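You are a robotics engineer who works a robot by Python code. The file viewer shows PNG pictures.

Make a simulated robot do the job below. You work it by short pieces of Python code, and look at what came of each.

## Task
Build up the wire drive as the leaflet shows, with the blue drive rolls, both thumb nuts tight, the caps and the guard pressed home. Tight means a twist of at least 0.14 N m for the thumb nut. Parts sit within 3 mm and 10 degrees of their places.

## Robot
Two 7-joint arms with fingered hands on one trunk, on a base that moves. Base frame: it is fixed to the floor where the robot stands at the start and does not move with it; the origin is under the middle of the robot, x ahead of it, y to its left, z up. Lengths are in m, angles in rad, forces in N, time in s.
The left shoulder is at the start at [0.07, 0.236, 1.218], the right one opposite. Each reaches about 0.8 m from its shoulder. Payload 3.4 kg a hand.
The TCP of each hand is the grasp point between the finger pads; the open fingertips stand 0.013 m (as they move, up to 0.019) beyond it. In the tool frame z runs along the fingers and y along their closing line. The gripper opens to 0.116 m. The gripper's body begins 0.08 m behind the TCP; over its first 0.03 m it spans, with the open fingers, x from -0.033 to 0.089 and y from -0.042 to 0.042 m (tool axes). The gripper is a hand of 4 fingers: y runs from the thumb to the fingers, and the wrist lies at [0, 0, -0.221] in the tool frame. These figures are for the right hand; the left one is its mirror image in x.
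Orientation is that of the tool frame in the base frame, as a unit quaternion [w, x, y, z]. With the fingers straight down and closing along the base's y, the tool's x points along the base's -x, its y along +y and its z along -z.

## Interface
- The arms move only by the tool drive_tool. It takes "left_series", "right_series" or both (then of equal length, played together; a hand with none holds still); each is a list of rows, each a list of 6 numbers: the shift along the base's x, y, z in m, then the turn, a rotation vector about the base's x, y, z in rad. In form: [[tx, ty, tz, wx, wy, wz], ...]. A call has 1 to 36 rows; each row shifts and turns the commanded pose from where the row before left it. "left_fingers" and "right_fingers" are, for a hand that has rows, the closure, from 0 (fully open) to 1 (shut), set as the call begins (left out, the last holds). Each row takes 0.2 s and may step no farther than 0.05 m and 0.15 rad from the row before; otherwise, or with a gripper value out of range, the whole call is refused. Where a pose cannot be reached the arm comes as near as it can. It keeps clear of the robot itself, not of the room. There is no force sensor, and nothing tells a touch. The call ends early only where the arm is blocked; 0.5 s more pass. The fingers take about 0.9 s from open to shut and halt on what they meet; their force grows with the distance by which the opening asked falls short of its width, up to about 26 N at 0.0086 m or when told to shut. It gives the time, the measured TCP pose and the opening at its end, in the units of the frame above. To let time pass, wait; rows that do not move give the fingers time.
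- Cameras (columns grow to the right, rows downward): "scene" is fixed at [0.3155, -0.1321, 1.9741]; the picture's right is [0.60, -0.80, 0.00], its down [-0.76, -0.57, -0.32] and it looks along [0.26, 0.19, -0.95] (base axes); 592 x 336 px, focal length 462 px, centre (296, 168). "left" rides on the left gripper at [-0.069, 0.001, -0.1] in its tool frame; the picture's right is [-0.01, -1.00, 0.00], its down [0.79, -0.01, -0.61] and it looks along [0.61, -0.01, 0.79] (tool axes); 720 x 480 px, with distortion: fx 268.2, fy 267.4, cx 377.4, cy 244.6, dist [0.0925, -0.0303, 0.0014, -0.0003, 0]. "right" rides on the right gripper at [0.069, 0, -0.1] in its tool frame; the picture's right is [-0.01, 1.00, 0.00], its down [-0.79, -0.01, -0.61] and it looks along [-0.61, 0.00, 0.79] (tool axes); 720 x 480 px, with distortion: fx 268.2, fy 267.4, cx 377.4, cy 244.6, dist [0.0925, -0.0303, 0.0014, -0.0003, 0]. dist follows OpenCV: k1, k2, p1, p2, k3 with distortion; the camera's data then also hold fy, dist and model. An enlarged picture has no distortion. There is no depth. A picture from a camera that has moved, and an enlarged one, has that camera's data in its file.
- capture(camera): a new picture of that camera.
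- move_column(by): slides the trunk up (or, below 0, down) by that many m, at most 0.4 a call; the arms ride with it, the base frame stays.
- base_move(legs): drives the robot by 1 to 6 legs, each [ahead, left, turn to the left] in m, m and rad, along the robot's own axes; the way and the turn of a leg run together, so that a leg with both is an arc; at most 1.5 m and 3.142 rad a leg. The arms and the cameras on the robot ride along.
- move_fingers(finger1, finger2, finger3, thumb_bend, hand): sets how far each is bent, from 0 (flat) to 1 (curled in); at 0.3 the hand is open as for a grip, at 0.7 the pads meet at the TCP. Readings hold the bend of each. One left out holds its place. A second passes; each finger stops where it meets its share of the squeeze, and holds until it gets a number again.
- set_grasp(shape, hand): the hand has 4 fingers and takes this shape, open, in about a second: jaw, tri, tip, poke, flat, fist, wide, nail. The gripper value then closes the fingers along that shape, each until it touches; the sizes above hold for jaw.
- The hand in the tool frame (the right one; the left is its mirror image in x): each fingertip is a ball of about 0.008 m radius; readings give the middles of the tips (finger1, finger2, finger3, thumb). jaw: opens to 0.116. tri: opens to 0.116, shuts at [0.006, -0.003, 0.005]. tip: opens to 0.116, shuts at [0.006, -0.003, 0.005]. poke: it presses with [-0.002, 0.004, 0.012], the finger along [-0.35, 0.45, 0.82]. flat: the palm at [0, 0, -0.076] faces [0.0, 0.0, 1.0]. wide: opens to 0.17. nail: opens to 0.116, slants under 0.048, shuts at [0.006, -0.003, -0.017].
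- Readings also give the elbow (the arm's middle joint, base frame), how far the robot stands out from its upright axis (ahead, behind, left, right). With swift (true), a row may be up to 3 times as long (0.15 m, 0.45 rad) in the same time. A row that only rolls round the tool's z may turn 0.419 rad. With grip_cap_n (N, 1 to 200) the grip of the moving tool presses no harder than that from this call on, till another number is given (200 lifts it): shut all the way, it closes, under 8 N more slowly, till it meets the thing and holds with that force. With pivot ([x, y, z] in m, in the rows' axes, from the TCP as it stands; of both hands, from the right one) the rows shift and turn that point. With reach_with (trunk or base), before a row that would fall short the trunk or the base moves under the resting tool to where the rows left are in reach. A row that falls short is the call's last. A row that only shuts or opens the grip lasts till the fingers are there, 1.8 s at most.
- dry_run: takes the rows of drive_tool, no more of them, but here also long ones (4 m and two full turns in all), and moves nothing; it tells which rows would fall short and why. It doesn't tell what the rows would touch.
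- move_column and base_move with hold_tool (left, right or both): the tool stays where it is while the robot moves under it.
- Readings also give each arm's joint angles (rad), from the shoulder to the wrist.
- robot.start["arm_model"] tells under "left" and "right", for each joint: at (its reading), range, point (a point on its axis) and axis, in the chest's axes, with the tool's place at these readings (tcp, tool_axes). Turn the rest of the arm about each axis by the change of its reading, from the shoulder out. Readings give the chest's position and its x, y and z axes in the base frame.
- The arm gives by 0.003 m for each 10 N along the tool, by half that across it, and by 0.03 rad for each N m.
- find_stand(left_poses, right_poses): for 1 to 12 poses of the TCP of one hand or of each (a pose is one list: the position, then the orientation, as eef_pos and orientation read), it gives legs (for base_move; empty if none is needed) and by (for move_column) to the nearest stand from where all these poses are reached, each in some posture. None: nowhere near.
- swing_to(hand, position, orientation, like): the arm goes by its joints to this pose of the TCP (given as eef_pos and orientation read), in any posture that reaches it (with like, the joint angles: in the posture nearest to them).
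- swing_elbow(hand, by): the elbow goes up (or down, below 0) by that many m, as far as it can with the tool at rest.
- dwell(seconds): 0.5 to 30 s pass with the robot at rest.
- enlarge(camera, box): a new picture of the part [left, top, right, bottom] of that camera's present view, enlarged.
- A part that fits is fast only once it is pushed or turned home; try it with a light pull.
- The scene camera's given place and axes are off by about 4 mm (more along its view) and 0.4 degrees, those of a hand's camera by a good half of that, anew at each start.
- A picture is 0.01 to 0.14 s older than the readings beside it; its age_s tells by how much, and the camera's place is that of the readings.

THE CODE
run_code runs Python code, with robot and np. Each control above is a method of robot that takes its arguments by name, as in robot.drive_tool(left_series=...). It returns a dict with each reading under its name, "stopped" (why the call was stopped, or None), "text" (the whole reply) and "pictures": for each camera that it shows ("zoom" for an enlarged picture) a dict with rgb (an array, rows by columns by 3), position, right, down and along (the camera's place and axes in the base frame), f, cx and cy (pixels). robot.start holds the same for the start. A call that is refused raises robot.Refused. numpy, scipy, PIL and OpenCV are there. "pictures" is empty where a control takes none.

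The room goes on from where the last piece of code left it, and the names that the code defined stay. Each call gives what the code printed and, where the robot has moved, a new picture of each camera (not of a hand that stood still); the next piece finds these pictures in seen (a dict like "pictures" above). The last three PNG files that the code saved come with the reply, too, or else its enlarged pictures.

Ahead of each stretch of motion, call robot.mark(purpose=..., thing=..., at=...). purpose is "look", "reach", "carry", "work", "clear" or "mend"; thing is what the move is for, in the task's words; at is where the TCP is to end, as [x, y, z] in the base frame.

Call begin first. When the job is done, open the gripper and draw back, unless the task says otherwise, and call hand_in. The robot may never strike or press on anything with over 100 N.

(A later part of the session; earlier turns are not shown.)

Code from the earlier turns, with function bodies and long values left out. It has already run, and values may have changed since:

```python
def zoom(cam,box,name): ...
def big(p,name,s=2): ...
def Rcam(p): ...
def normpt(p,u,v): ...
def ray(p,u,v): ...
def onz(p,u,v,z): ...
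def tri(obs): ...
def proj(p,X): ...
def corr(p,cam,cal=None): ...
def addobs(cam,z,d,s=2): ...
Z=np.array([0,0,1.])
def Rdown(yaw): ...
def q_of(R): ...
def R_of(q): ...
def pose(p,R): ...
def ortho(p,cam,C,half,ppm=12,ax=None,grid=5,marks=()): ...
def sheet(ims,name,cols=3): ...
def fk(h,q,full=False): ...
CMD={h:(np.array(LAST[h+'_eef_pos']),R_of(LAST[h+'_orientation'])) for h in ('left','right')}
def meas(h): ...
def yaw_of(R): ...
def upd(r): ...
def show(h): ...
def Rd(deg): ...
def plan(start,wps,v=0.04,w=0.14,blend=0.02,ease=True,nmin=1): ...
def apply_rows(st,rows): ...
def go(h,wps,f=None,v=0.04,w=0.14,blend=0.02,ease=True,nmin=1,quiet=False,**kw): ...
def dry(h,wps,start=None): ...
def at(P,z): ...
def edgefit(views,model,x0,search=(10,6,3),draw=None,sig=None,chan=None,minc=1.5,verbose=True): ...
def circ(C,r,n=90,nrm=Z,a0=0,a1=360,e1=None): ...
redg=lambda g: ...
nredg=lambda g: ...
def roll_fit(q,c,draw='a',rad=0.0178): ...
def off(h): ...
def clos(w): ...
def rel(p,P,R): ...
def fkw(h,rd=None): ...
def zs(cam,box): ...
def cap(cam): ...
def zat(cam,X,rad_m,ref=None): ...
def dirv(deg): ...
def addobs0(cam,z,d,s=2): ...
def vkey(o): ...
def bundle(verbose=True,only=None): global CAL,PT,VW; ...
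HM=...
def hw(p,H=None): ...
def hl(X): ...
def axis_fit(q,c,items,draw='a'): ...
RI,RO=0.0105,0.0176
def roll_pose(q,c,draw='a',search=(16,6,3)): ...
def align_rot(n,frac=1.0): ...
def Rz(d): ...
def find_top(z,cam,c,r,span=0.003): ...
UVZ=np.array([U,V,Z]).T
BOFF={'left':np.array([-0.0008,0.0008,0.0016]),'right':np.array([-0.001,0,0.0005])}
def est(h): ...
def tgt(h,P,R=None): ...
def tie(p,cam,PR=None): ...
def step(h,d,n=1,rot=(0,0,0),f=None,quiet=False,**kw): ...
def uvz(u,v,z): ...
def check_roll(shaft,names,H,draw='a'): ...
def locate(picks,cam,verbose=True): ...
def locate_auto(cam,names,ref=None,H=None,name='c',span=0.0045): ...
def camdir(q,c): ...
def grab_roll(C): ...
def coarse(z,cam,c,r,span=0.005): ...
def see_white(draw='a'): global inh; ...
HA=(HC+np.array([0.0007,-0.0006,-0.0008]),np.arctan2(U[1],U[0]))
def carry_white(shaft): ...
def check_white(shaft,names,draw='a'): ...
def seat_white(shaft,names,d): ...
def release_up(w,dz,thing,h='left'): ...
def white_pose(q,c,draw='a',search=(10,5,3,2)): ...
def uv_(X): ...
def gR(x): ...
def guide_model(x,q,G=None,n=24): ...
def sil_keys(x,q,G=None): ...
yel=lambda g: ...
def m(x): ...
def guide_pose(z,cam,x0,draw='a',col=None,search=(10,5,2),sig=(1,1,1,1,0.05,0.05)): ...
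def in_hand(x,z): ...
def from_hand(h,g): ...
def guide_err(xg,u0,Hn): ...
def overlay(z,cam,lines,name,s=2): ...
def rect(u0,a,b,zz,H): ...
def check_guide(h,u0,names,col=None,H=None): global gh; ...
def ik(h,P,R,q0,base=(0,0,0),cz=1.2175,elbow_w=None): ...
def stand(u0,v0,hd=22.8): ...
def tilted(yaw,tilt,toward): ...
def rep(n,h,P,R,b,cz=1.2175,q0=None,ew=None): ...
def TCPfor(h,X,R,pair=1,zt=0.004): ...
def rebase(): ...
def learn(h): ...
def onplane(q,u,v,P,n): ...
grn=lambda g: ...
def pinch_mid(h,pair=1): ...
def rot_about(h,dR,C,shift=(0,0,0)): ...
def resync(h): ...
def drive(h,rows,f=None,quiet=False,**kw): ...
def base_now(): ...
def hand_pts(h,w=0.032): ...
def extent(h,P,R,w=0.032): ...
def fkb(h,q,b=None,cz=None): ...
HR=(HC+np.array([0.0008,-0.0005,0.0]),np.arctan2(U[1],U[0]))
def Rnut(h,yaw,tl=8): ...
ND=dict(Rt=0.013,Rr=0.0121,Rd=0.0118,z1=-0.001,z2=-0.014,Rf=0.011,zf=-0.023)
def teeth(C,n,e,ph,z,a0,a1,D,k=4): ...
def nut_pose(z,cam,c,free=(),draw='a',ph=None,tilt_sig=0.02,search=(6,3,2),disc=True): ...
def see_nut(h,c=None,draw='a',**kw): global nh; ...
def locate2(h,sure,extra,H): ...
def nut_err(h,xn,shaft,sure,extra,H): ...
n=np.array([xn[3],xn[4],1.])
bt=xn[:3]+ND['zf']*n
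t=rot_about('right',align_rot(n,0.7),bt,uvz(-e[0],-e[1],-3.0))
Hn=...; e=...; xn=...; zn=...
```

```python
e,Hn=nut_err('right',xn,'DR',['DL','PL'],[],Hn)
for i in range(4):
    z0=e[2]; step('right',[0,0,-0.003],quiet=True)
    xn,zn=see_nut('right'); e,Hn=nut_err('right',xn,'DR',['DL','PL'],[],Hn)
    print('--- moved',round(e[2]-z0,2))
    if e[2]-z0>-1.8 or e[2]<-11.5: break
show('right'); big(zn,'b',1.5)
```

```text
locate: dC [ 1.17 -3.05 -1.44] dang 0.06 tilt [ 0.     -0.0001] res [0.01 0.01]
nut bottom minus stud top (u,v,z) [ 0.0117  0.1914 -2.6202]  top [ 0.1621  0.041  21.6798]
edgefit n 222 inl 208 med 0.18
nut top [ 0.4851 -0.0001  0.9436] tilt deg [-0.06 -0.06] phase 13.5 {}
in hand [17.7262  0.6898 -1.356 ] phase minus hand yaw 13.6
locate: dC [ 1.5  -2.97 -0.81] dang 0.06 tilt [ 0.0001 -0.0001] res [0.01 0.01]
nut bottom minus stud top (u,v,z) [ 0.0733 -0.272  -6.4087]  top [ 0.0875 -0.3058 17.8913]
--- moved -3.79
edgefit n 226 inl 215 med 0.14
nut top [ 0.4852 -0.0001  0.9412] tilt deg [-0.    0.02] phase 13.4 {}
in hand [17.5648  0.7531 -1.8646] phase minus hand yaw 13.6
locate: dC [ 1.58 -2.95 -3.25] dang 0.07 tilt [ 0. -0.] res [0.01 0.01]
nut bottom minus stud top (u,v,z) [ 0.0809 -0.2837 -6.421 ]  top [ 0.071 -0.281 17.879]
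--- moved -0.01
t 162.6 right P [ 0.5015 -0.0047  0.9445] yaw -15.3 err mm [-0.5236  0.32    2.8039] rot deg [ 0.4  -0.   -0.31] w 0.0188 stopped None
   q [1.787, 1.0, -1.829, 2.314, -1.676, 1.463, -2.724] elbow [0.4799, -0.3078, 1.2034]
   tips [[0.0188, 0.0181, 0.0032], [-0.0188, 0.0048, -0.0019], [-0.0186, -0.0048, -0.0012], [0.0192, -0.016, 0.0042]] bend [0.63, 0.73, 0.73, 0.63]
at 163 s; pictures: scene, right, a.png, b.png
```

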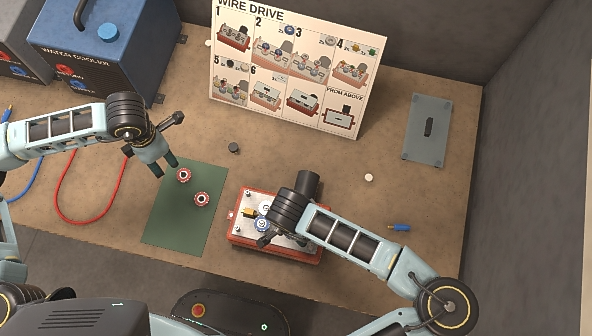

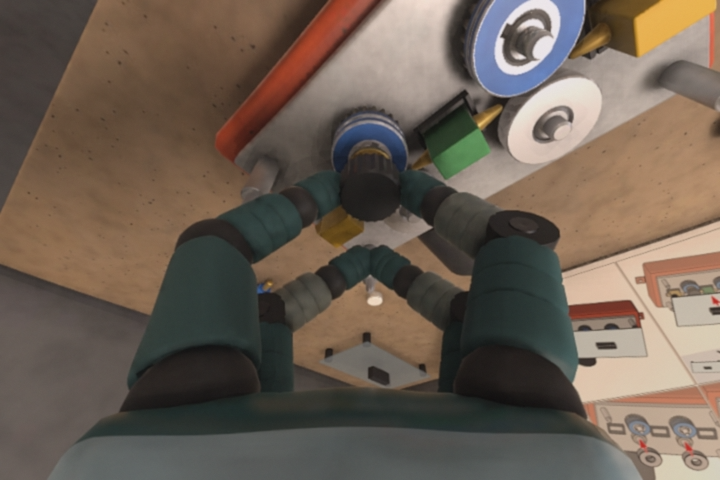

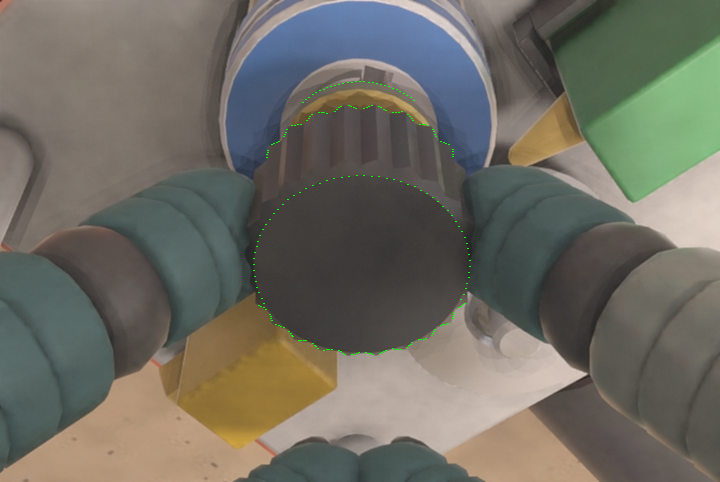

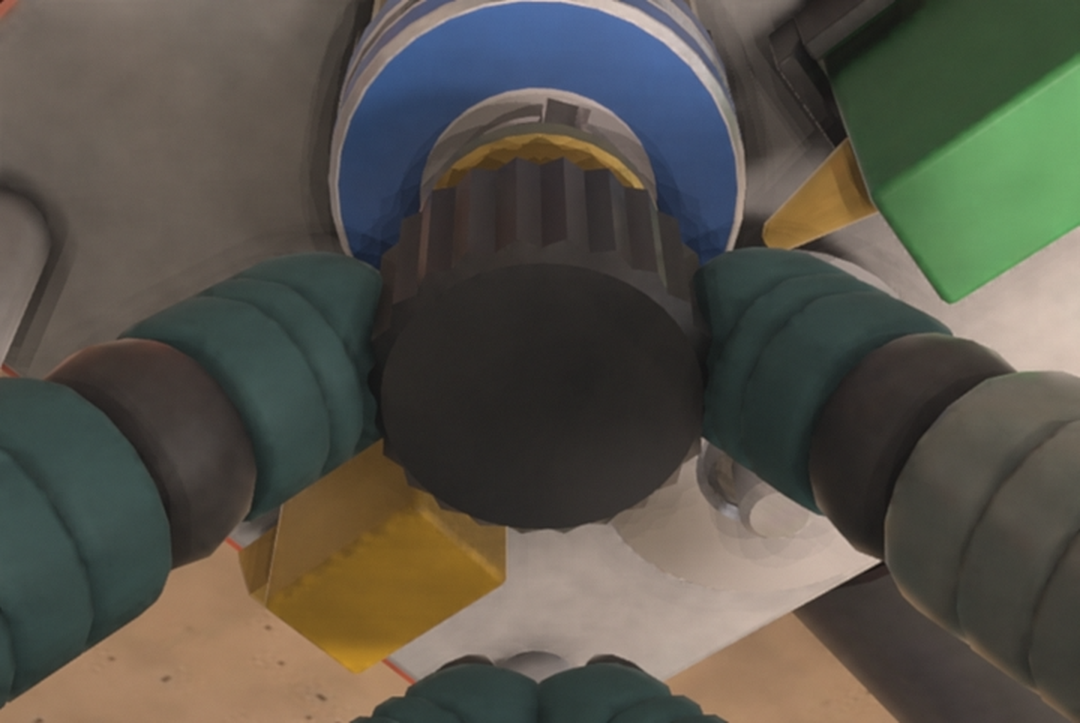

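```python
def turn_rows(h,C,deg,dz=0.0,shift=(0,0,0),w=0.14):
    n=int(np.ceil(abs(np.radians(deg))/w)); wt=np.r_[0.5,np.ones(n-1),0.5] if n>=3 else np.ones(n); c=np.r_[0,np.cumsum(wt)]/wt.sum()
    P,R=est(h); C=np.array(C); Ps=[C+Rz(deg*s).apply(P-C)+(np.array(shift)*min(1,3*s)+[0,0,dz*s]) for s in c]
    return [[*map(float,Ps[i+1]-Ps[i]),0,0,float(np.radians(deg)*(c[i+1]-c[i]))] for i in range(len(c)-1)]
robot.mark(purpose='work',thing='thumb nut',at=[0.485,0.0,0.94])
AX=xn[:3].copy()
rows=turn_rows('right',AX,-90,dz=0.0); print(robot.dry_run(right_series=rows)['text'])
drive('right',rows)
xn,zn=see_nut('right'); big(zn,'b',1.5)
```

```text
every row is in reach
right fingertips at the last pose, as now bent (base frame): [[0.502, -0.004, 0.936], [0.479, -0.036, 0.946], [0.47, -0.034, 0.946], [0.469, 0.005, 0.935]]
t 165.8 right P [ 0.4793 -0.0151  0.9439] yaw -105.0 err mm [-0.5181  1.3879  2.2039] rot deg [0.03 0.15 0.02] w 0.0188 stopped None
   q [1.738, 0.932, -1.798, 2.234, -1.517, 1.571, -1.187] elbow [0.491, -0.2901, 1.2038]
   tips [[0.0188, 0.0181, 0.0032], [-0.0188, 0.0048, -0.0019], [-0.0186, -0.0048, -0.0012], [0.0191, -0.0174, 0.0045]] bend [0.64, 0.73, 0.73, 0.63]
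edgefit n 222 inl 206 med 0.18
nut top [0.4848 0.0003 0.941 ] tilt deg [-0.25  0.11] phase 14.2 {}
in hand [17.851   0.3521 -1.7139] phase minus hand yaw 14.2
at 166 s; pictures: scene, right, a.png, b.png
```

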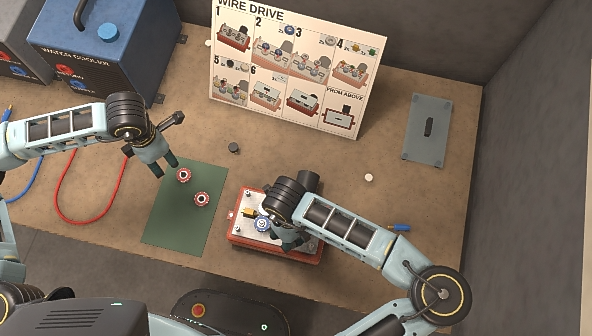

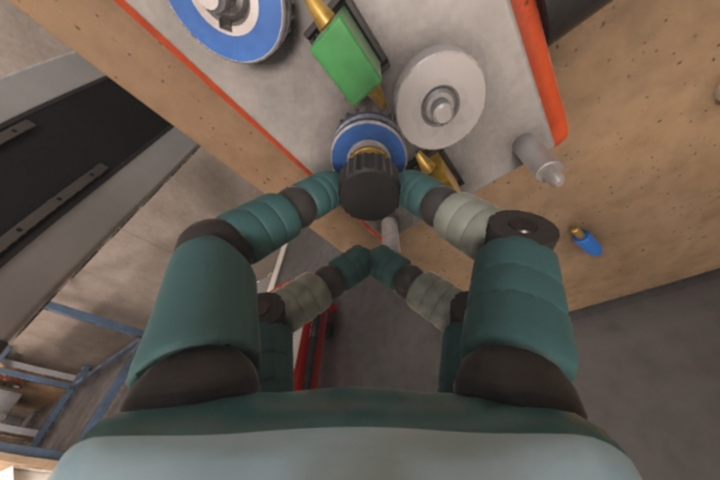

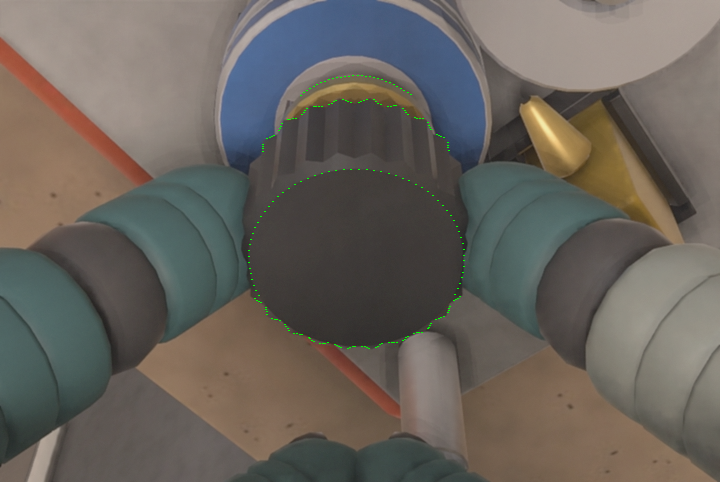

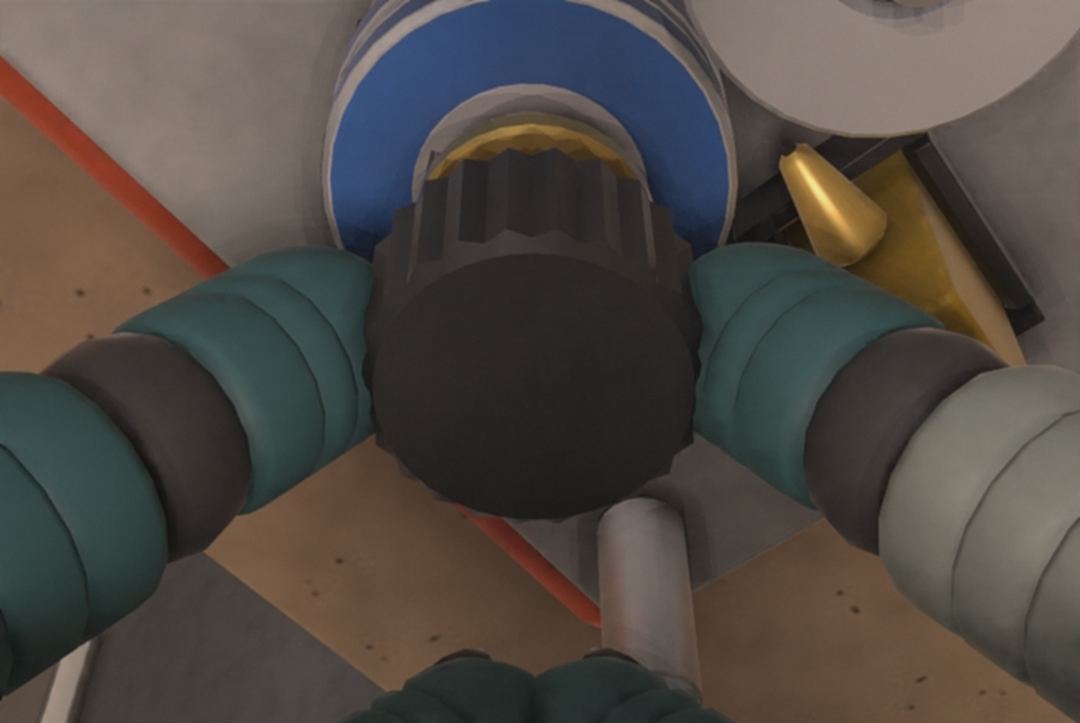

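```python
e,Hn=nut_err('right',xn,'DR',['PR','BR'],['DL'],Hn)
def ring_z(z,cam,shaft,Hn,xn):
    q=corr(z,cam); c=hw((HM[shaft][0],-19,-18.8),Hn); e_=camdir(q,c)
    x=edgefit([q],lambda x:[(circ(x[:3],RI,40,Z,-55,55,e_),nredg),(circ(x[:3],RO,70,Z,-105,105,e_),redg)],c,search=(12,6,3),verbose=False)
    d=(xn[:3]-x)@UVZ*1000; print('nut top minus roll top',d,' gap',round(d[2]+ND['zf']*1000,2)); return x
zz=zat('right',xn[:3]-[0,0,0.022],0.03); xrr=ring_z(zz,'right','DR',Hn,xn)
```

```text
locate: dC [ 0.94 -3.04 -2.7 ] dang 0.05 tilt [0.0001 0.0001] res [0.01 0.01]
locate: dC [ 1.08 -2.87 -2.75] dang -0.1 tilt [-0.0006  0.0003] res [0.16 0.08 0.06]
nut bottom minus stud top (u,v,z) [-0.0177  0.1291 -7.1333]  top [-0.1019  0.0511 17.1667]
nut top minus roll top [ 0.1749  0.1458 29.9748]  gap 5.67
at 166 s; pictures: c.png
```

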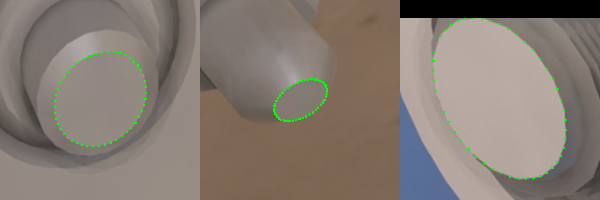

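```python
AX=(AX+xn[:3])/2
rows=turn_rows('right',AX,-225,dz=-0.0012); txt=robot.dry_run(right_series=rows)['text']; print(len(rows),txt)
assert txt.startswith('every row')
drive('right',rows)
xn,zn=see_nut('right'); big(zn,'b',1.5)
zz=zat('right',xn[:3]-[0,0,0.022],0.03); xrr=ring_z(zz,'right','DR',Hn,xn)
```

```text
30 every row is in reach
right fingertips at the last pose, as now bent (base frame): [[0.476, 0.016, 0.936], [0.514, 0.023, 0.946], [0.519, 0.014, 0.946], [0.493, -0.015, 0.935]]
t 172.2 right P [0.5005 0.0107 0.9425] yaw 30.3 err mm [-0.1969  1.7862  2.0039] rot deg [-0.36 -0.1   0.29] w 0.0186 stopped None
   q [1.792, 1.021, -1.85, 2.307, -1.663, 1.354, 2.738] elbow [0.4791, -0.3128, 1.2062]
   tips [[0.0188, 0.0167, 0.0033], [-0.0188, 0.0048, -0.0019], [-0.0186, -0.0048, -0.0012], [0.0176, -0.017, 0.0046]] bend [0.64, 0.73, 0.73, 0.63]
edgefit n 218 inl 203 med 0.18
nut top [ 0.4855 -0.0002  0.9398] tilt deg [-0.05 -0.17] phase 14.6 {}
in hand [17.4409  0.0731 -1.694 ] phase minus hand yaw 14.5
nut top minus roll top [ 0.386   0.2272 29.1419]  gap 4.84
at 172 s; pictures: scene, right, a.png, b.png
```

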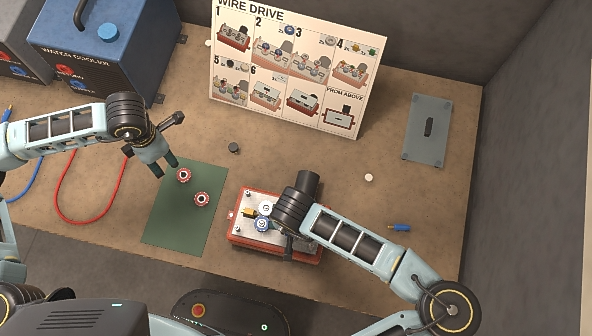

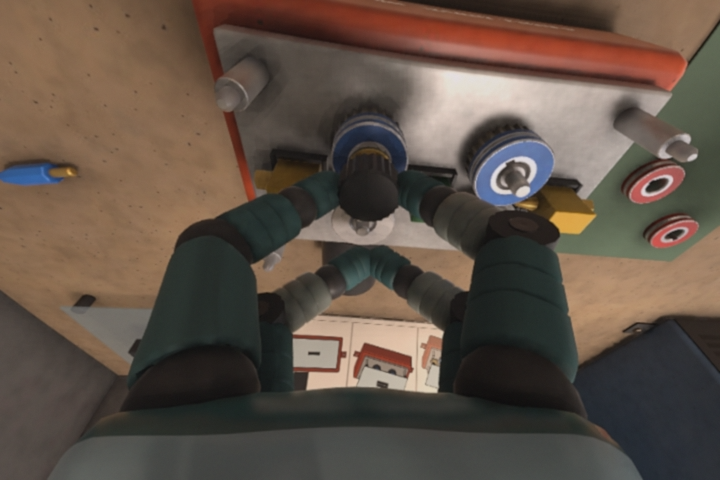

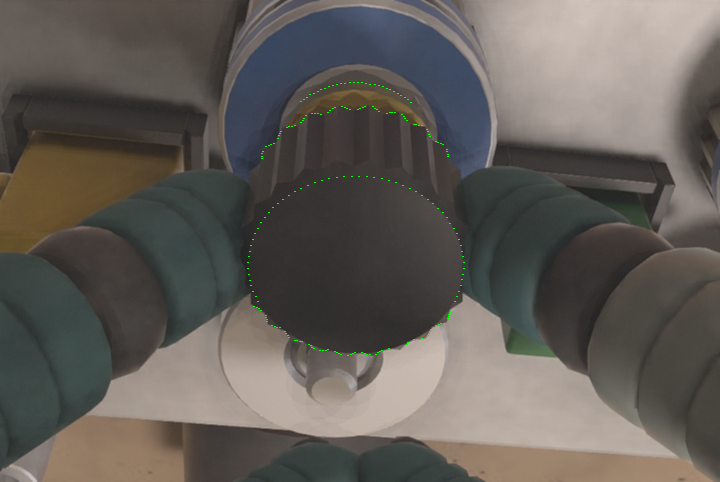

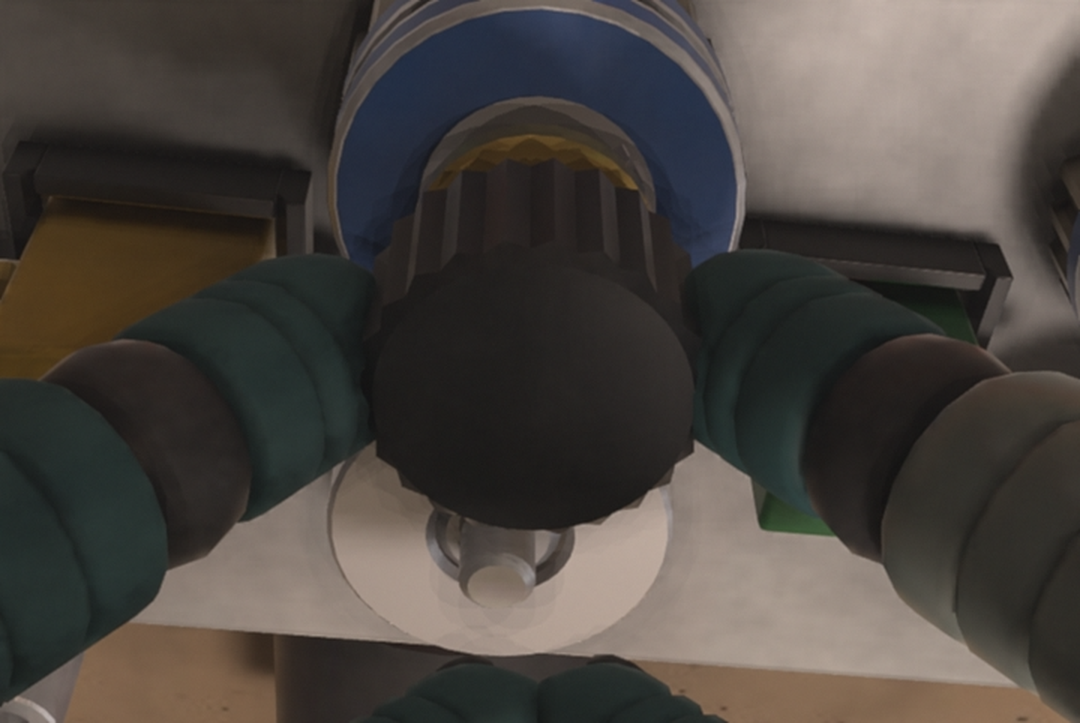

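```python
def rewind(h,AX,deg,dz,w=0.036):
    rows=turn_rows(h,AX,deg,dz=0.0,w=0.3); n=len(rows)
    rows=[[0,0,0.0015,0,0,0],[0,0,0.002,0,0,0]]+rows
    rows[2][2]+=0.003; rows[-1][2]+=(dz-0.0065)/2; rows[-2][2]+=(dz-0.0065)/2
    txt=robot.dry_run(**{h+'_series':rows})['text']; assert txt.startswith('every row'),txt
    drive(h,rows,f=clos(w),swift=True)
rewind('right',AX,315,0.0031)
xn,zn=see_nut('right',AX+[0,0,0.0013]); big(zn,'b',1.5)
zz=zat('right',xn[:3]-[0,0,0.022],0.03); xrr=ring_z(zz,'right','DR',(Hn[0]+[0,0,0.002],Hn[1]),xn)
```

```text
t 177.2 right P [ 0.5018 -0.0056  0.9452] yaw -15.2 err mm [-0.2217 -0.9585  1.6039] rot deg [ 0.08  0.27 -0.22] w 0.0371 stopped None
   q [1.758, 0.995, -1.805, 2.307, -1.681, 1.477, -2.728] elbow [0.481, -0.3016, 1.2062]
   tips [[0.0188, 0.0253, 0.0041], [-0.019, 0.0262, 0.0044], [-0.0189, -0.0258, 0.0042], [0.0188, -0.0262, 0.0042]] bend [0.57, 0.58, 0.58, 0.57]
edgefit n 225 inl 222 med 0.15
nut top [0.4852 0.001  0.9409] tilt deg [-0.19 -0.13] phase 14.6 {}
in hand [18.0319  1.4086  0.362 ] phase minus hand yaw 14.7
nut top minus roll top [ 0.2823  0.1341 29.1309]  gap 4.83
at 177 s; pictures: scene, right, a.png, b.png
```

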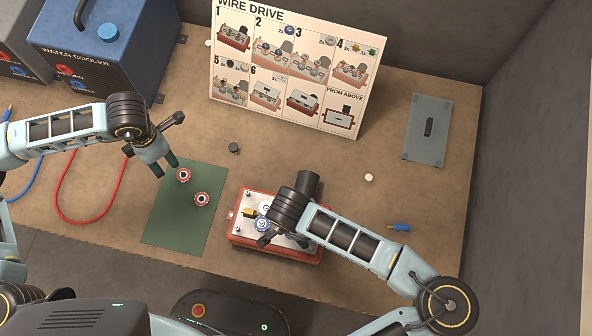

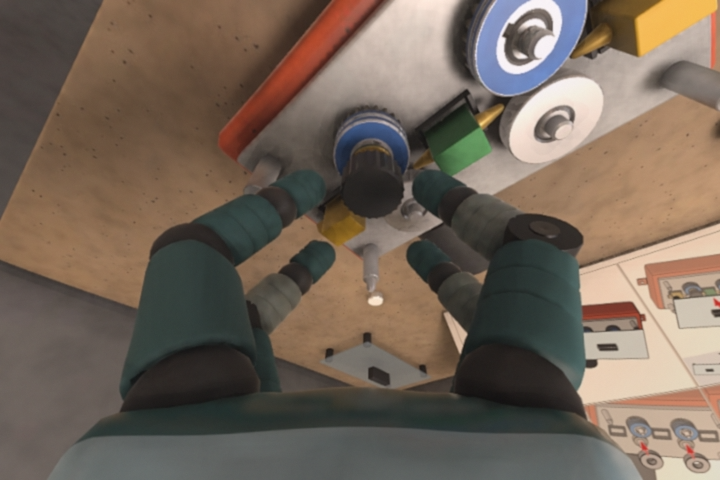

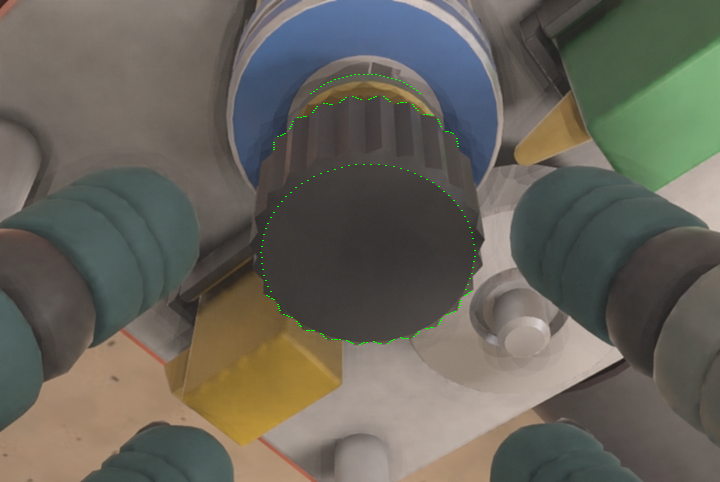

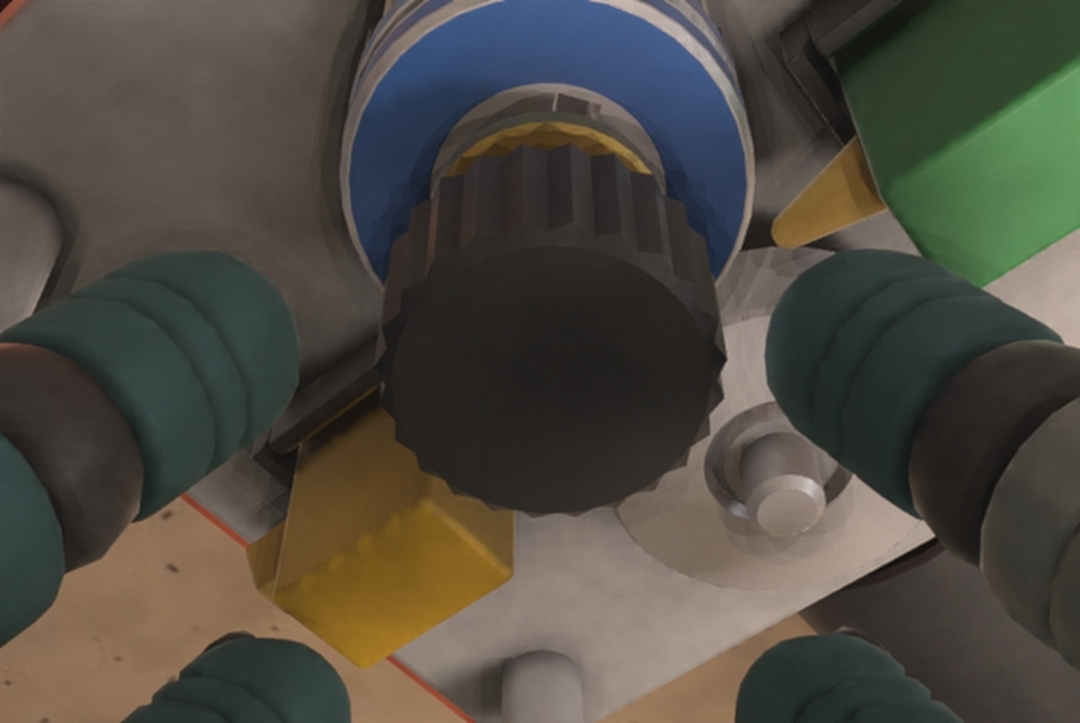

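```python
import inspect
show('right'); print(AX, xn, BOFF)
```

```text
t 177.2 right P [ 0.5018 -0.0056  0.9452] yaw -15.2 err mm [-0.2217 -0.9585  1.6039] rot deg [ 0.08  0.27 -0.22] w 0.0371 stopped None
   q [1.758, 0.995, -1.805, 2.307, -1.681, 1.477, -2.728] elbow [0.481, -0.3016, 1.2062]
   tips [[0.0188, 0.0253, 0.0041], [-0.019, 0.0262, 0.0044], [-0.0189, -0.0258, 0.0042], [0.0188, -0.0262, 0.0042]] bend [0.57, 0.58, 0.58, 0.57]
[0.485  0.0001 0.9411] [ 0.4852  0.001   0.9409 -0.0033 -0.0023 -0.0066] {'left': array([0., 0., 0.]), 'right': array([ 0.    , -0.0004,  0.    ])}
at 177 s; pictures: none, as the robot has not moved
```

```python
robot.mark(purpose='work',thing='thumb nut',at=[float(v) for v in est('right')[0]])
d=CMD['right'][1].apply([0.0003,0.0007,0.0013]); print(d)
step('right',d,quiet=True)
drive('right',[[0]*6],f=clos(0.010),grip_cap_n=200)
xn,z=see_nut('right',c=np.array([0.4852,0.001,0.9409]))
rows=turn_rows('right',AX,-315,dz=-0.0012); print(len(rows))
print(robot.dry_run(right_series=rows[:36])['text'][:300])
```

```text
[ 0.0001  0.0007 -0.0013]
t 179.0 right P [ 0.5023 -0.0034  0.9437] yaw -15.3 err mm [0.2046 0.5043 1.4158] rot deg [ 0.21  0.25 -0.32] w 0.0197 stopped None
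   q [1.754, 0.997, -1.808, 2.306, -1.688, 1.471, -2.726] elbow [0.4829, -0.3037, 1.2023]
   tips [[0.0197, 0.0176, 0.0035], [-0.0187, 0.005, -0.0009], [-0.0187, -0.0049, -0.0009], [0.0182, -0.0161, 0.0029]] bend [0.63, 0.73, 0.73, 0.63]
edgefit n 225 inl 216 med 0.15
nut top [0.4844 0.0011 0.9413] tilt deg [-0.13  0.01] phase 0.8 {}
in hand [18.496   0.5697 -1.4794] phase minus hand yaw 1.0
41
every row is in reach
right fingertips at the last pose, as now bent (base frame): [[0.468, 0.008, 0.938], [0.495, 0.036, 0.948], [0.505, 0.032, 0.948], [0.499, -0.006, 0.938]]
at 179 s; pictures: scene, right, a.png
```

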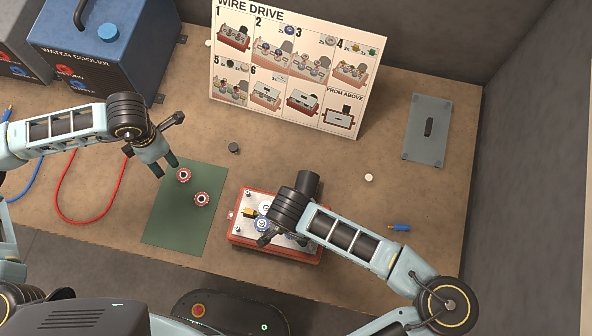

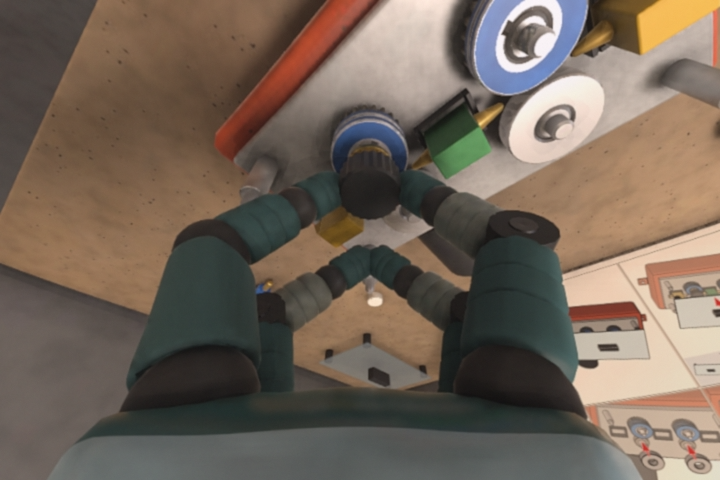

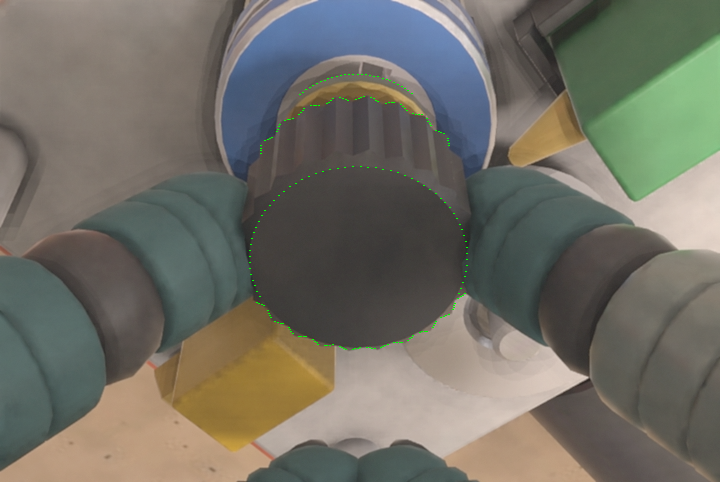

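```python
rows=turn_rows('right',AX,-315,dz=-0.0012,w=0.16); print(len(rows))
drive('right',rows,swift=True)
xn,z=see_nut('right')
HR2=locate2('right',['PL','DL'],[],HR) if False else HR
x=ring_z(z,'right','DR',HR,xn)
```

```text
36
t 186.8 right P [0.5011 0.0106 0.9423] yaw 29.5 err mm [0.8722 1.1128 1.2158] rot deg [ 0.24  0.09 -0.5 ] w 0.0192 stopped None
   q [1.775, 1.03, -1.834, 2.314, -1.676, 1.354, 2.754] elbow [0.4755, -0.3157, 1.205]
   tips [[0.0195, 0.0171, 0.0041], [-0.0187, 0.005, -0.0009], [-0.0187, -0.0049, -0.0009], [0.0192, -0.0169, 0.004]] bend [0.64, 0.73, 0.73, 0.63]
edgefit n 219 inl 198 med 0.17
nut top [ 0.4844 -0.      0.9395] tilt deg [-0.16 -0.02] phase 1.8 {}
in hand [18.3474 -0.0831 -0.9619] phase minus hand yaw 2.2
nut top minus roll top [ 0.9342  1.8107 19.5153]  gap -4.78
at 187 s; pictures: scene, right, a.png
```

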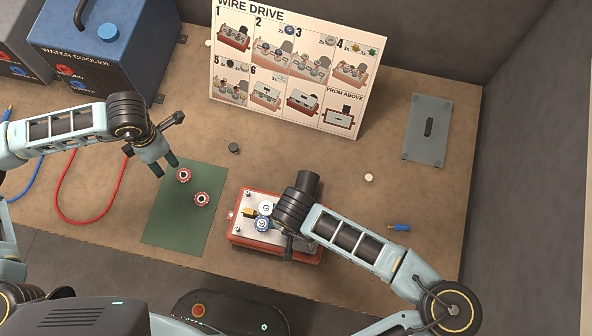

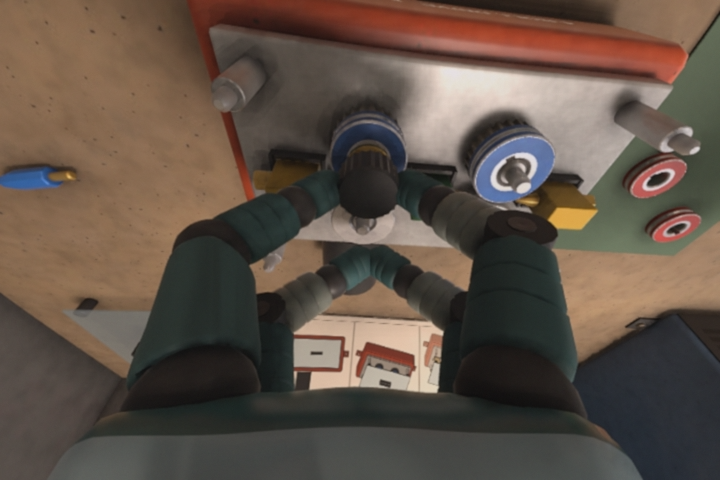

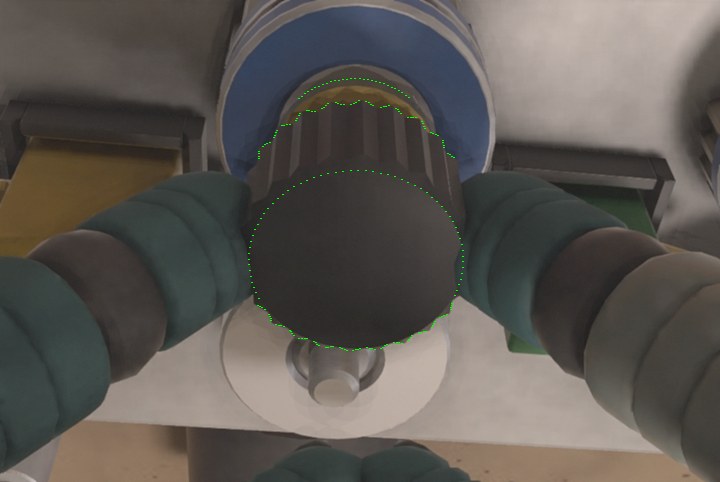

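```python
print(HM, HR, HA, ND, RI, RO)
print(hw(HM['DR'],HR))
```

```text
{'BL': (-88, 44, 0), 'BR': (88, 44, 0), 'FL': (-88, -44, 0), 'FR': (88, -44, 0), 'DL': (-36, -19, -6.3), 'DR': (36, -19, -6.3), 'PL': (-36, 19, -11.4), 'PR': (36, 19, -11.4)} (array([0.4882, 0.0431, 0.9329]), np.float64(-1.1726127228301118)) (array([0.4881, 0.043 , 0.9321]), np.float64(-1.1726127228301118)) {'Rt': np.float64(0.013371738925481212), 'Rr': np.float64(0.012575356565841442), 'Rd': np.float64(0.011994137606687928), 'z1': np.float64(-0.0011782241990858733), 'z2': np.float64(-0.013194007397904646), 'Rf': 0.0106, 'zf': -0.0243} 0.0105 0.0176
[0.4846 0.0026 0.9266]
at 187 s; pictures: none, as the robot has not moved
```

```python
Hn=locate2('right',['DL','FR','PR'],['FL'],HR)
print(Hn)
x=ring_z(z,'right','DR',Hn,xn)
print((xn[:3]-hw(HM['DR'],Hn))@UVZ*1000)
```

```text
locate: dC [ 0.49 -3.04 -2.38] dang 0.06 tilt [-0.0002 -0.0003] res [0.02 0.01 0.03]
locate: dC [ 0.44 -3.06 -2.41] dang 0.13 tilt [ 0.0002 -0.0013] res [0.1  0.04 0.02 0.06]
(array([0.4878, 0.0405, 0.9304]), np.float64(-1.1703366461278415))
nut top minus roll top [ 0.258   0.2237 27.9878]  gap 3.69
[ 0.0255  0.0106 15.365 ]
at 187 s; pictures: c.png
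```

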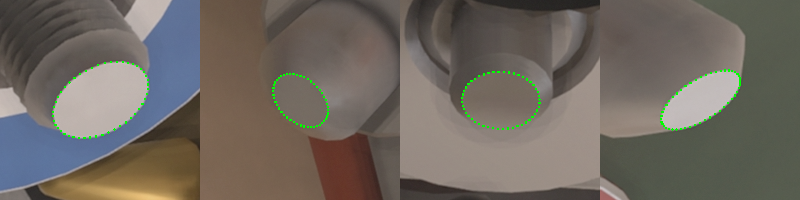

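```python
def meas_nut(h,shaft,sure,extra,H):
    global xn,z,Hn
    xn,z=see_nut(h)
    Hn=locate2(h,sure,extra,H); x=ring_z(z,h,shaft,Hn,xn); print('top over stud top',(xn[:3]-hw(HM[shaft],Hn))@UVZ*1000)
rewind('right',AX,315,-0.0012)
xn,z=see_nut('right',c=np.array([0.4846,0.001,0.9398]))
```

```text
t 191.9 right P [ 0.503  -0.0041  0.9421] yaw -15.0 err mm [ 0.9046 -0.1957  2.2158] rot deg [0.05 0.15 0.01] w 0.034 stopped None
   q [1.716, 0.995, -1.78, 2.304, -1.707, 1.484, -2.728] elbow [0.4838, -0.3019, 1.1953]
   tips [[0.0193, 0.027, 0.0048], [-0.0188, 0.0249, 0.0051], [-0.0193, -0.0257, 0.0046], [0.0197, -0.0264, 0.0038]] bend [0.57, 0.58, 0.58, 0.59]
edgefit n 224 inl 217 med 0.15
nut top [0.4846 0.0004 0.9397] tilt deg [-0.12 -0.08] phase 1.7 {}
in hand [18.04   -0.0106 -2.2962] phase minus hand yaw 1.8
at 192 s; pictures: scene, right, a.png
```

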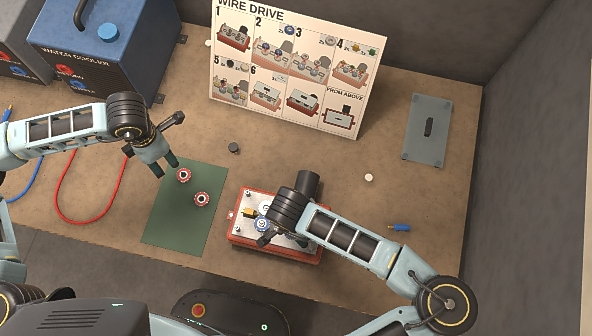

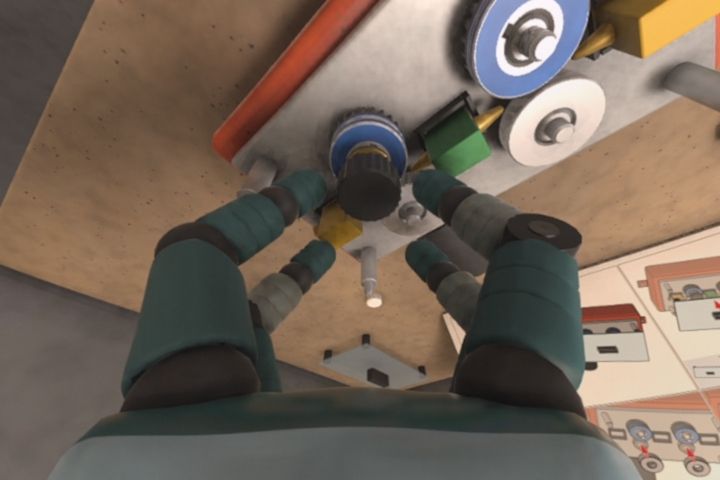

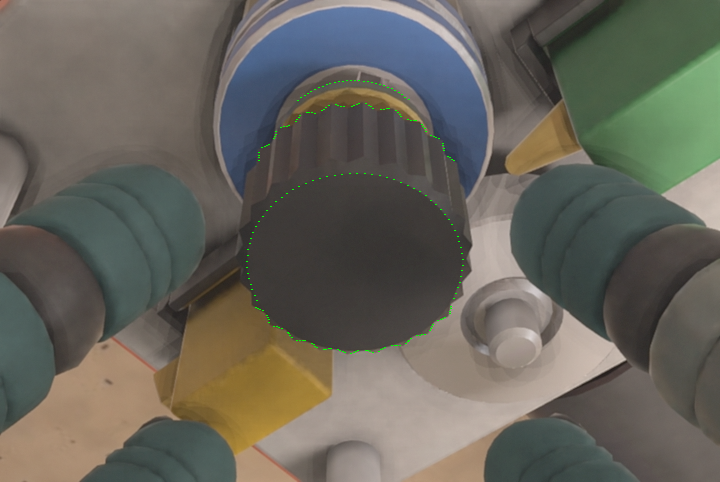

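```python
drive('right',[[0]*6],f=clos(0.010),grip_cap_n=10)
xn,z=see_nut('right')
drive('right',turn_rows('right',AX,-158,dz=-0.0003,w=0.16),swift=True)
xn,z=see_nut('right')
big(cap('right'),'b',1)
```

```text
t 192.9 right P [ 0.5026 -0.0045  0.9421] yaw -15.0 err mm [ 0.5046 -0.5957  2.2158] rot deg [0.05 0.15 0.01] w 0.016 stopped None
   q [1.717, 0.993, -1.78, 2.306, -1.707, 1.484, -2.726] elbow [0.4838, -0.3019, 1.1953]
   tips [[0.019, 0.019, 0.0053], [-0.0187, 0.006, 0.0011], [-0.0192, -0.0062, 0.001], [0.0188, -0.0172, 0.0052]] bend [0.62, 0.72, 0.72, 0.64]
edgefit n 225 inl 218 med 0.14
nut top [0.485  0.0008 0.9397] tilt deg [-0.11  0.05] phase 1.6 {}
in hand [17.7624  0.525  -2.25  ] phase minus hand yaw 1.7
t 197.3 right P [ 0.4656 -0.0004  0.9412] yaw -172.8 err mm [-1.8791  1.3502  1.6158] rot deg [0.09 0.52 0.21] w 0.0154 stopped None
   q [1.693, 0.96, -1.759, 2.197, -1.424, 1.489, -0.073] elbow [0.4861, -0.2945, 1.1969]
   tips [[0.0188, 0.0182, 0.0047], [-0.0187, 0.006, 0.0011], [-0.0192, -0.0062, 0.001], [0.019, -0.0179, 0.005]] bend [0.63, 0.72, 0.72, 0.64]
edgefit n 224 inl 214 med 0.15
nut top [0.4848 0.0001 0.939 ] tilt deg [ 0.   -0.01] phase 9.0 {}
in hand [17.3907 -0.1228 -1.8701] phase minus hand yaw 1.9
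at 197 s; pictures: scene, right, a.png, b.png
```

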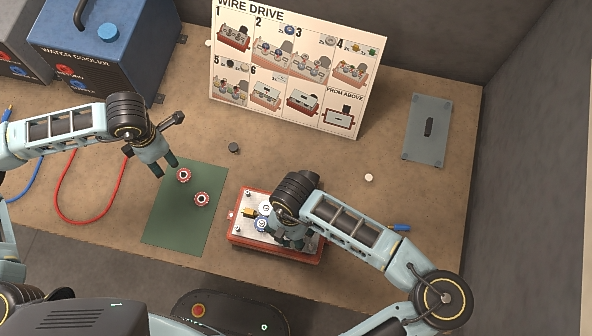

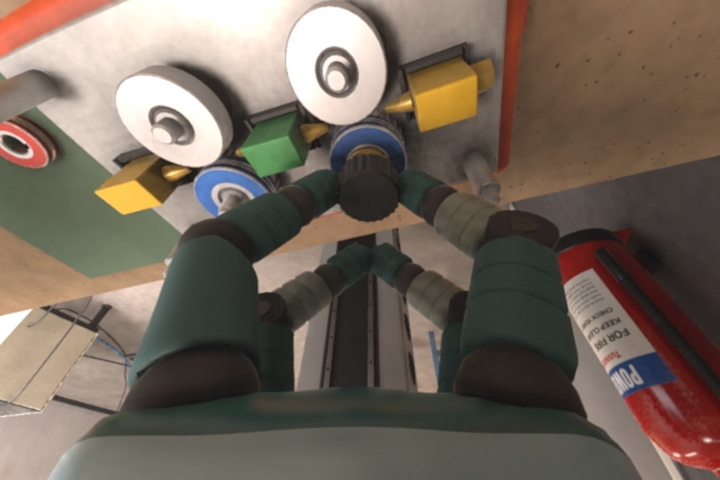

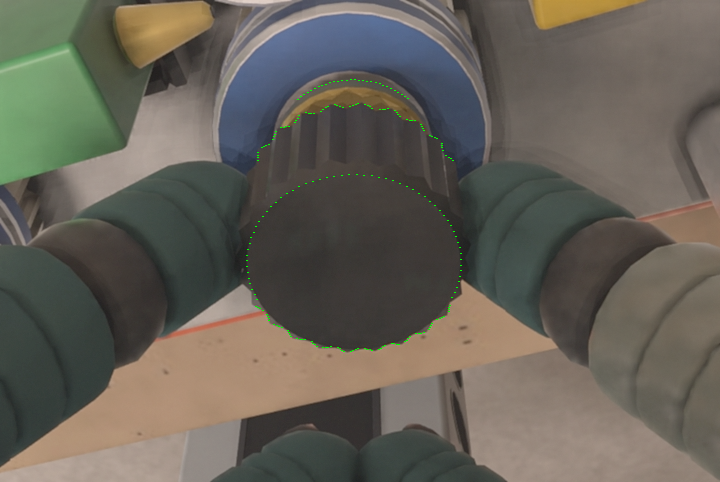

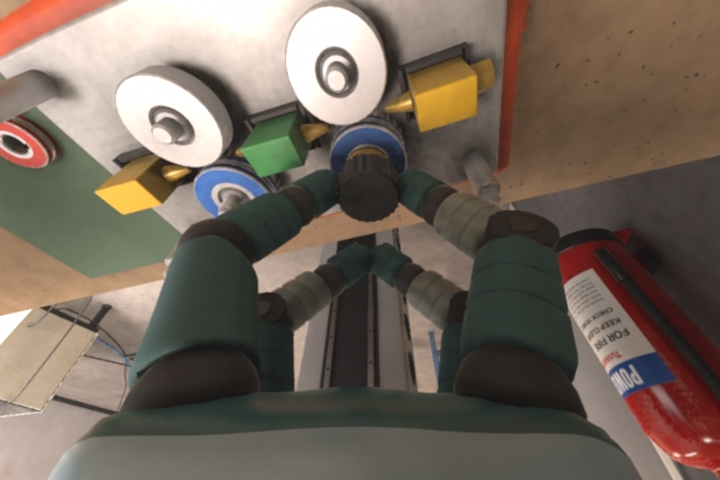

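```python
drive('right',turn_rows('right',AX,-157,dz=-0.0003,w=0.16),swift=True)
meas_nut('right','DR',['DL','FR','PR'],['FL'],Hn); print(Hn)
```

```text
t 201.7 right P [0.5006 0.01   0.9425] yaw 30.1 err mm [0.3722 0.5128 3.2158] rot deg [ 0.05 -0.22  0.09] w 0.0147 stopped None
   q [1.719, 1.03, -1.789, 2.309, -1.698, 1.375, 2.742] elbow [0.477, -0.3123, 1.1995]
   tips [[0.0194, 0.0192, 0.0054], [-0.0187, 0.006, 0.0011], [-0.0192, -0.0062, 0.001], [0.0193, -0.0173, 0.0051]] bend [0.62, 0.72, 0.72, 0.65]
edgefit n 218 inl 203 med 0.16
nut top [0.4845 0.0009 0.9374] tilt deg [-0.07  0.07] phase 1.8 {}
in hand [17.831   0.8342 -0.6143] phase minus hand yaw 1.8
locate: dC [ 0.66 -2.14 -3.36] dang -0.11 tilt [ 0.0002 -0.    ] res [0.02 0.02 0.03]
locate: dC [ 0.61 -2.15 -3.37] dang -0.06 tilt [ 0.0005 -0.0008] res [0.1  0.03 0.01 0.05]
nut top minus roll top [ 0.2594  0.3079 26.8874]  gap 2.59
top over stud top [ 0.0174  0.0852 14.2439]
(array([0.488 , 0.0415, 0.9295]), np.float64(-1.173692058608505))
at 202 s; pictures: scene, right, a.png, c.png
```

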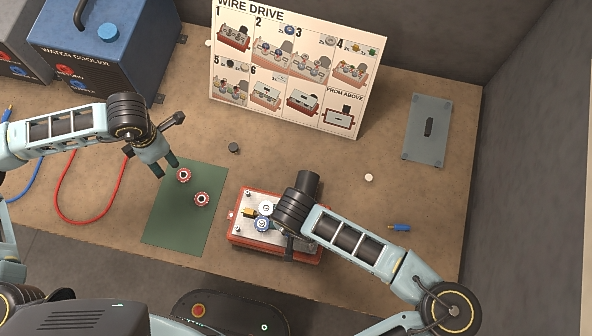

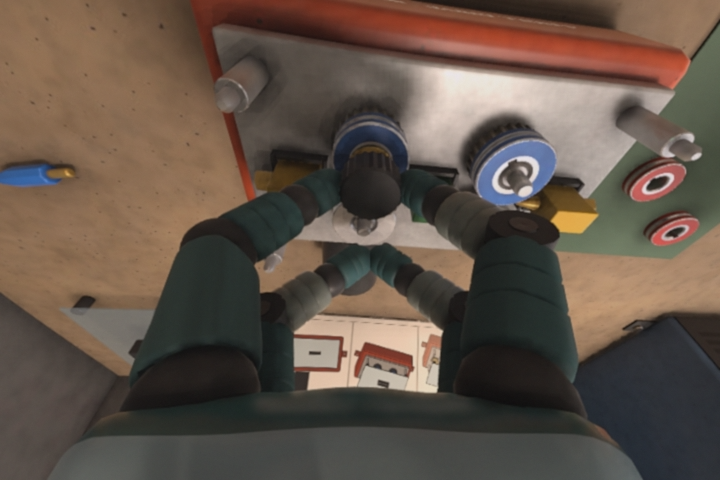

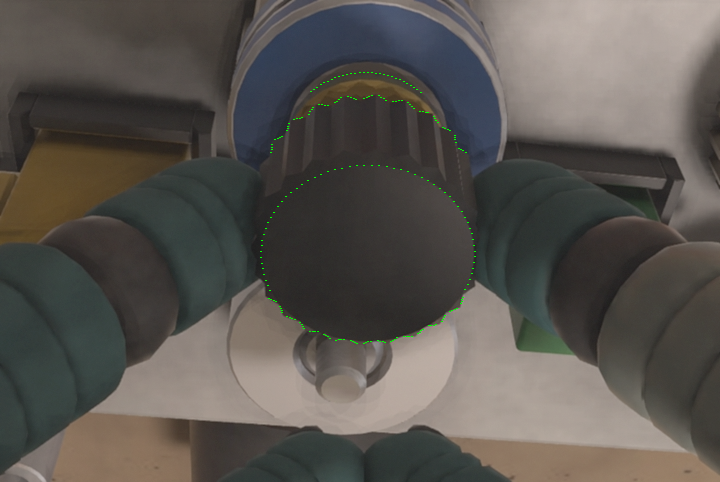

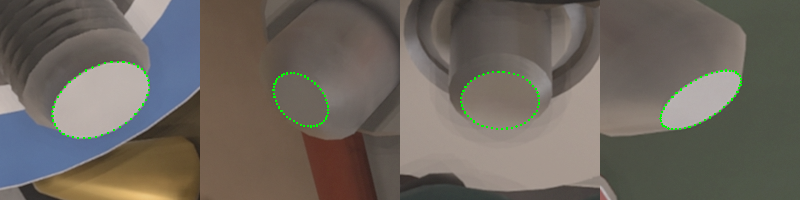

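```python
rewind('right',AX,315,-0.0003)
xn,z=see_nut('right',c=np.array([0.4848,0.0006,0.9385]))
e=nh[0]*1000-np.array([17.9,0.3,-1.5]); print(e)
assert np.all(np.abs(e)<1.8)
drive('right',[[0]*6],f=clos(0.010),grip_cap_n=10)
xn,z=see_nut('right')
drive('right',turn_rows('right',AX,-158,dz=-0.0004,w=0.16),swift=True)
xn,z=see_nut('right')
```

```text
t 206.6 right P [ 0.5032 -0.0044  0.942 ] yaw -15.1 err mm [ 1.1046 -0.4957  3.0158] rot deg [ 0.19  0.25 -0.1 ] w 0.0369 stopped None
   q [1.721, 1.004, -1.773, 2.306, -1.696, 1.491, -2.737] elbow [0.4798, -0.3067, 1.1952]
   tips [[0.0193, 0.0272, 0.0051], [-0.0192, 0.0258, 0.0049], [-0.0183, -0.027, 0.0056], [0.0196, -0.0257, 0.0043]] bend [0.57, 0.58, 0.58, 0.57]
edgefit n 221 inl 208 med 0.12
nut top [0.4839 0.0022 0.937 ] tilt deg [-0.  0.] phase 1.5 {}
in hand [19.3864  1.5244 -0.5748] phase minus hand yaw 1.6
[1.4864 1.2244 0.9252]
t 207.8 right P [ 0.5033 -0.0039  0.9417] yaw -15.2 err mm [1.2046 0.0043 2.7158] rot deg [ 0.2   0.25 -0.21] w 0.0195 stopped None
   q [1.721, 1.002, -1.773, 2.306, -1.696, 1.489, -2.733] elbow [0.4799, -0.3045, 1.1976]
   tips [[0.0185, 0.0191, 0.0039], [-0.0189, 0.0067, 0.0004], [-0.0187, -0.0056, 0.0006], [0.0178, -0.0166, 0.0037]] bend [0.63, 0.72, 0.72, 0.63]
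edgefit n 220 inl 214 med 0.17
nut top [0.4838 0.0017 0.9372] tilt deg [-0.2  -0.05] phase 1.6 {}
in hand [19.3318  0.9556 -0.7227] phase minus hand yaw 1.8
t 212.2 right P [0.4658 0.0005 0.942 ] yaw -173.0 err mm [-1.6791  2.2502  3.4158] rot deg [-0.37  0.25  0.01] w 0.0195 stopped None
   q [1.677, 0.956, -1.737, 2.197, -1.429, 1.506, -0.063] elbow [0.488, -0.2963, 1.1918]
   tips [[0.0193, 0.018, 0.0045], [-0.0189, 0.0067, 0.0004], [-0.0187, -0.0056, 0.0006], [0.0188, -0.0183, 0.0046]] bend [0.63, 0.72, 0.72, 0.62]
edgefit n 223 inl 199 med 0.19
nut top [0.4858 0.0002 0.9366] tilt deg [-0.01 -0.05] phase 11.0 {}
in hand [18.5553 -0.1387 -0.644 ] phase minus hand yaw 4.0
at 212 s; pictures: scene, right, a.png
```

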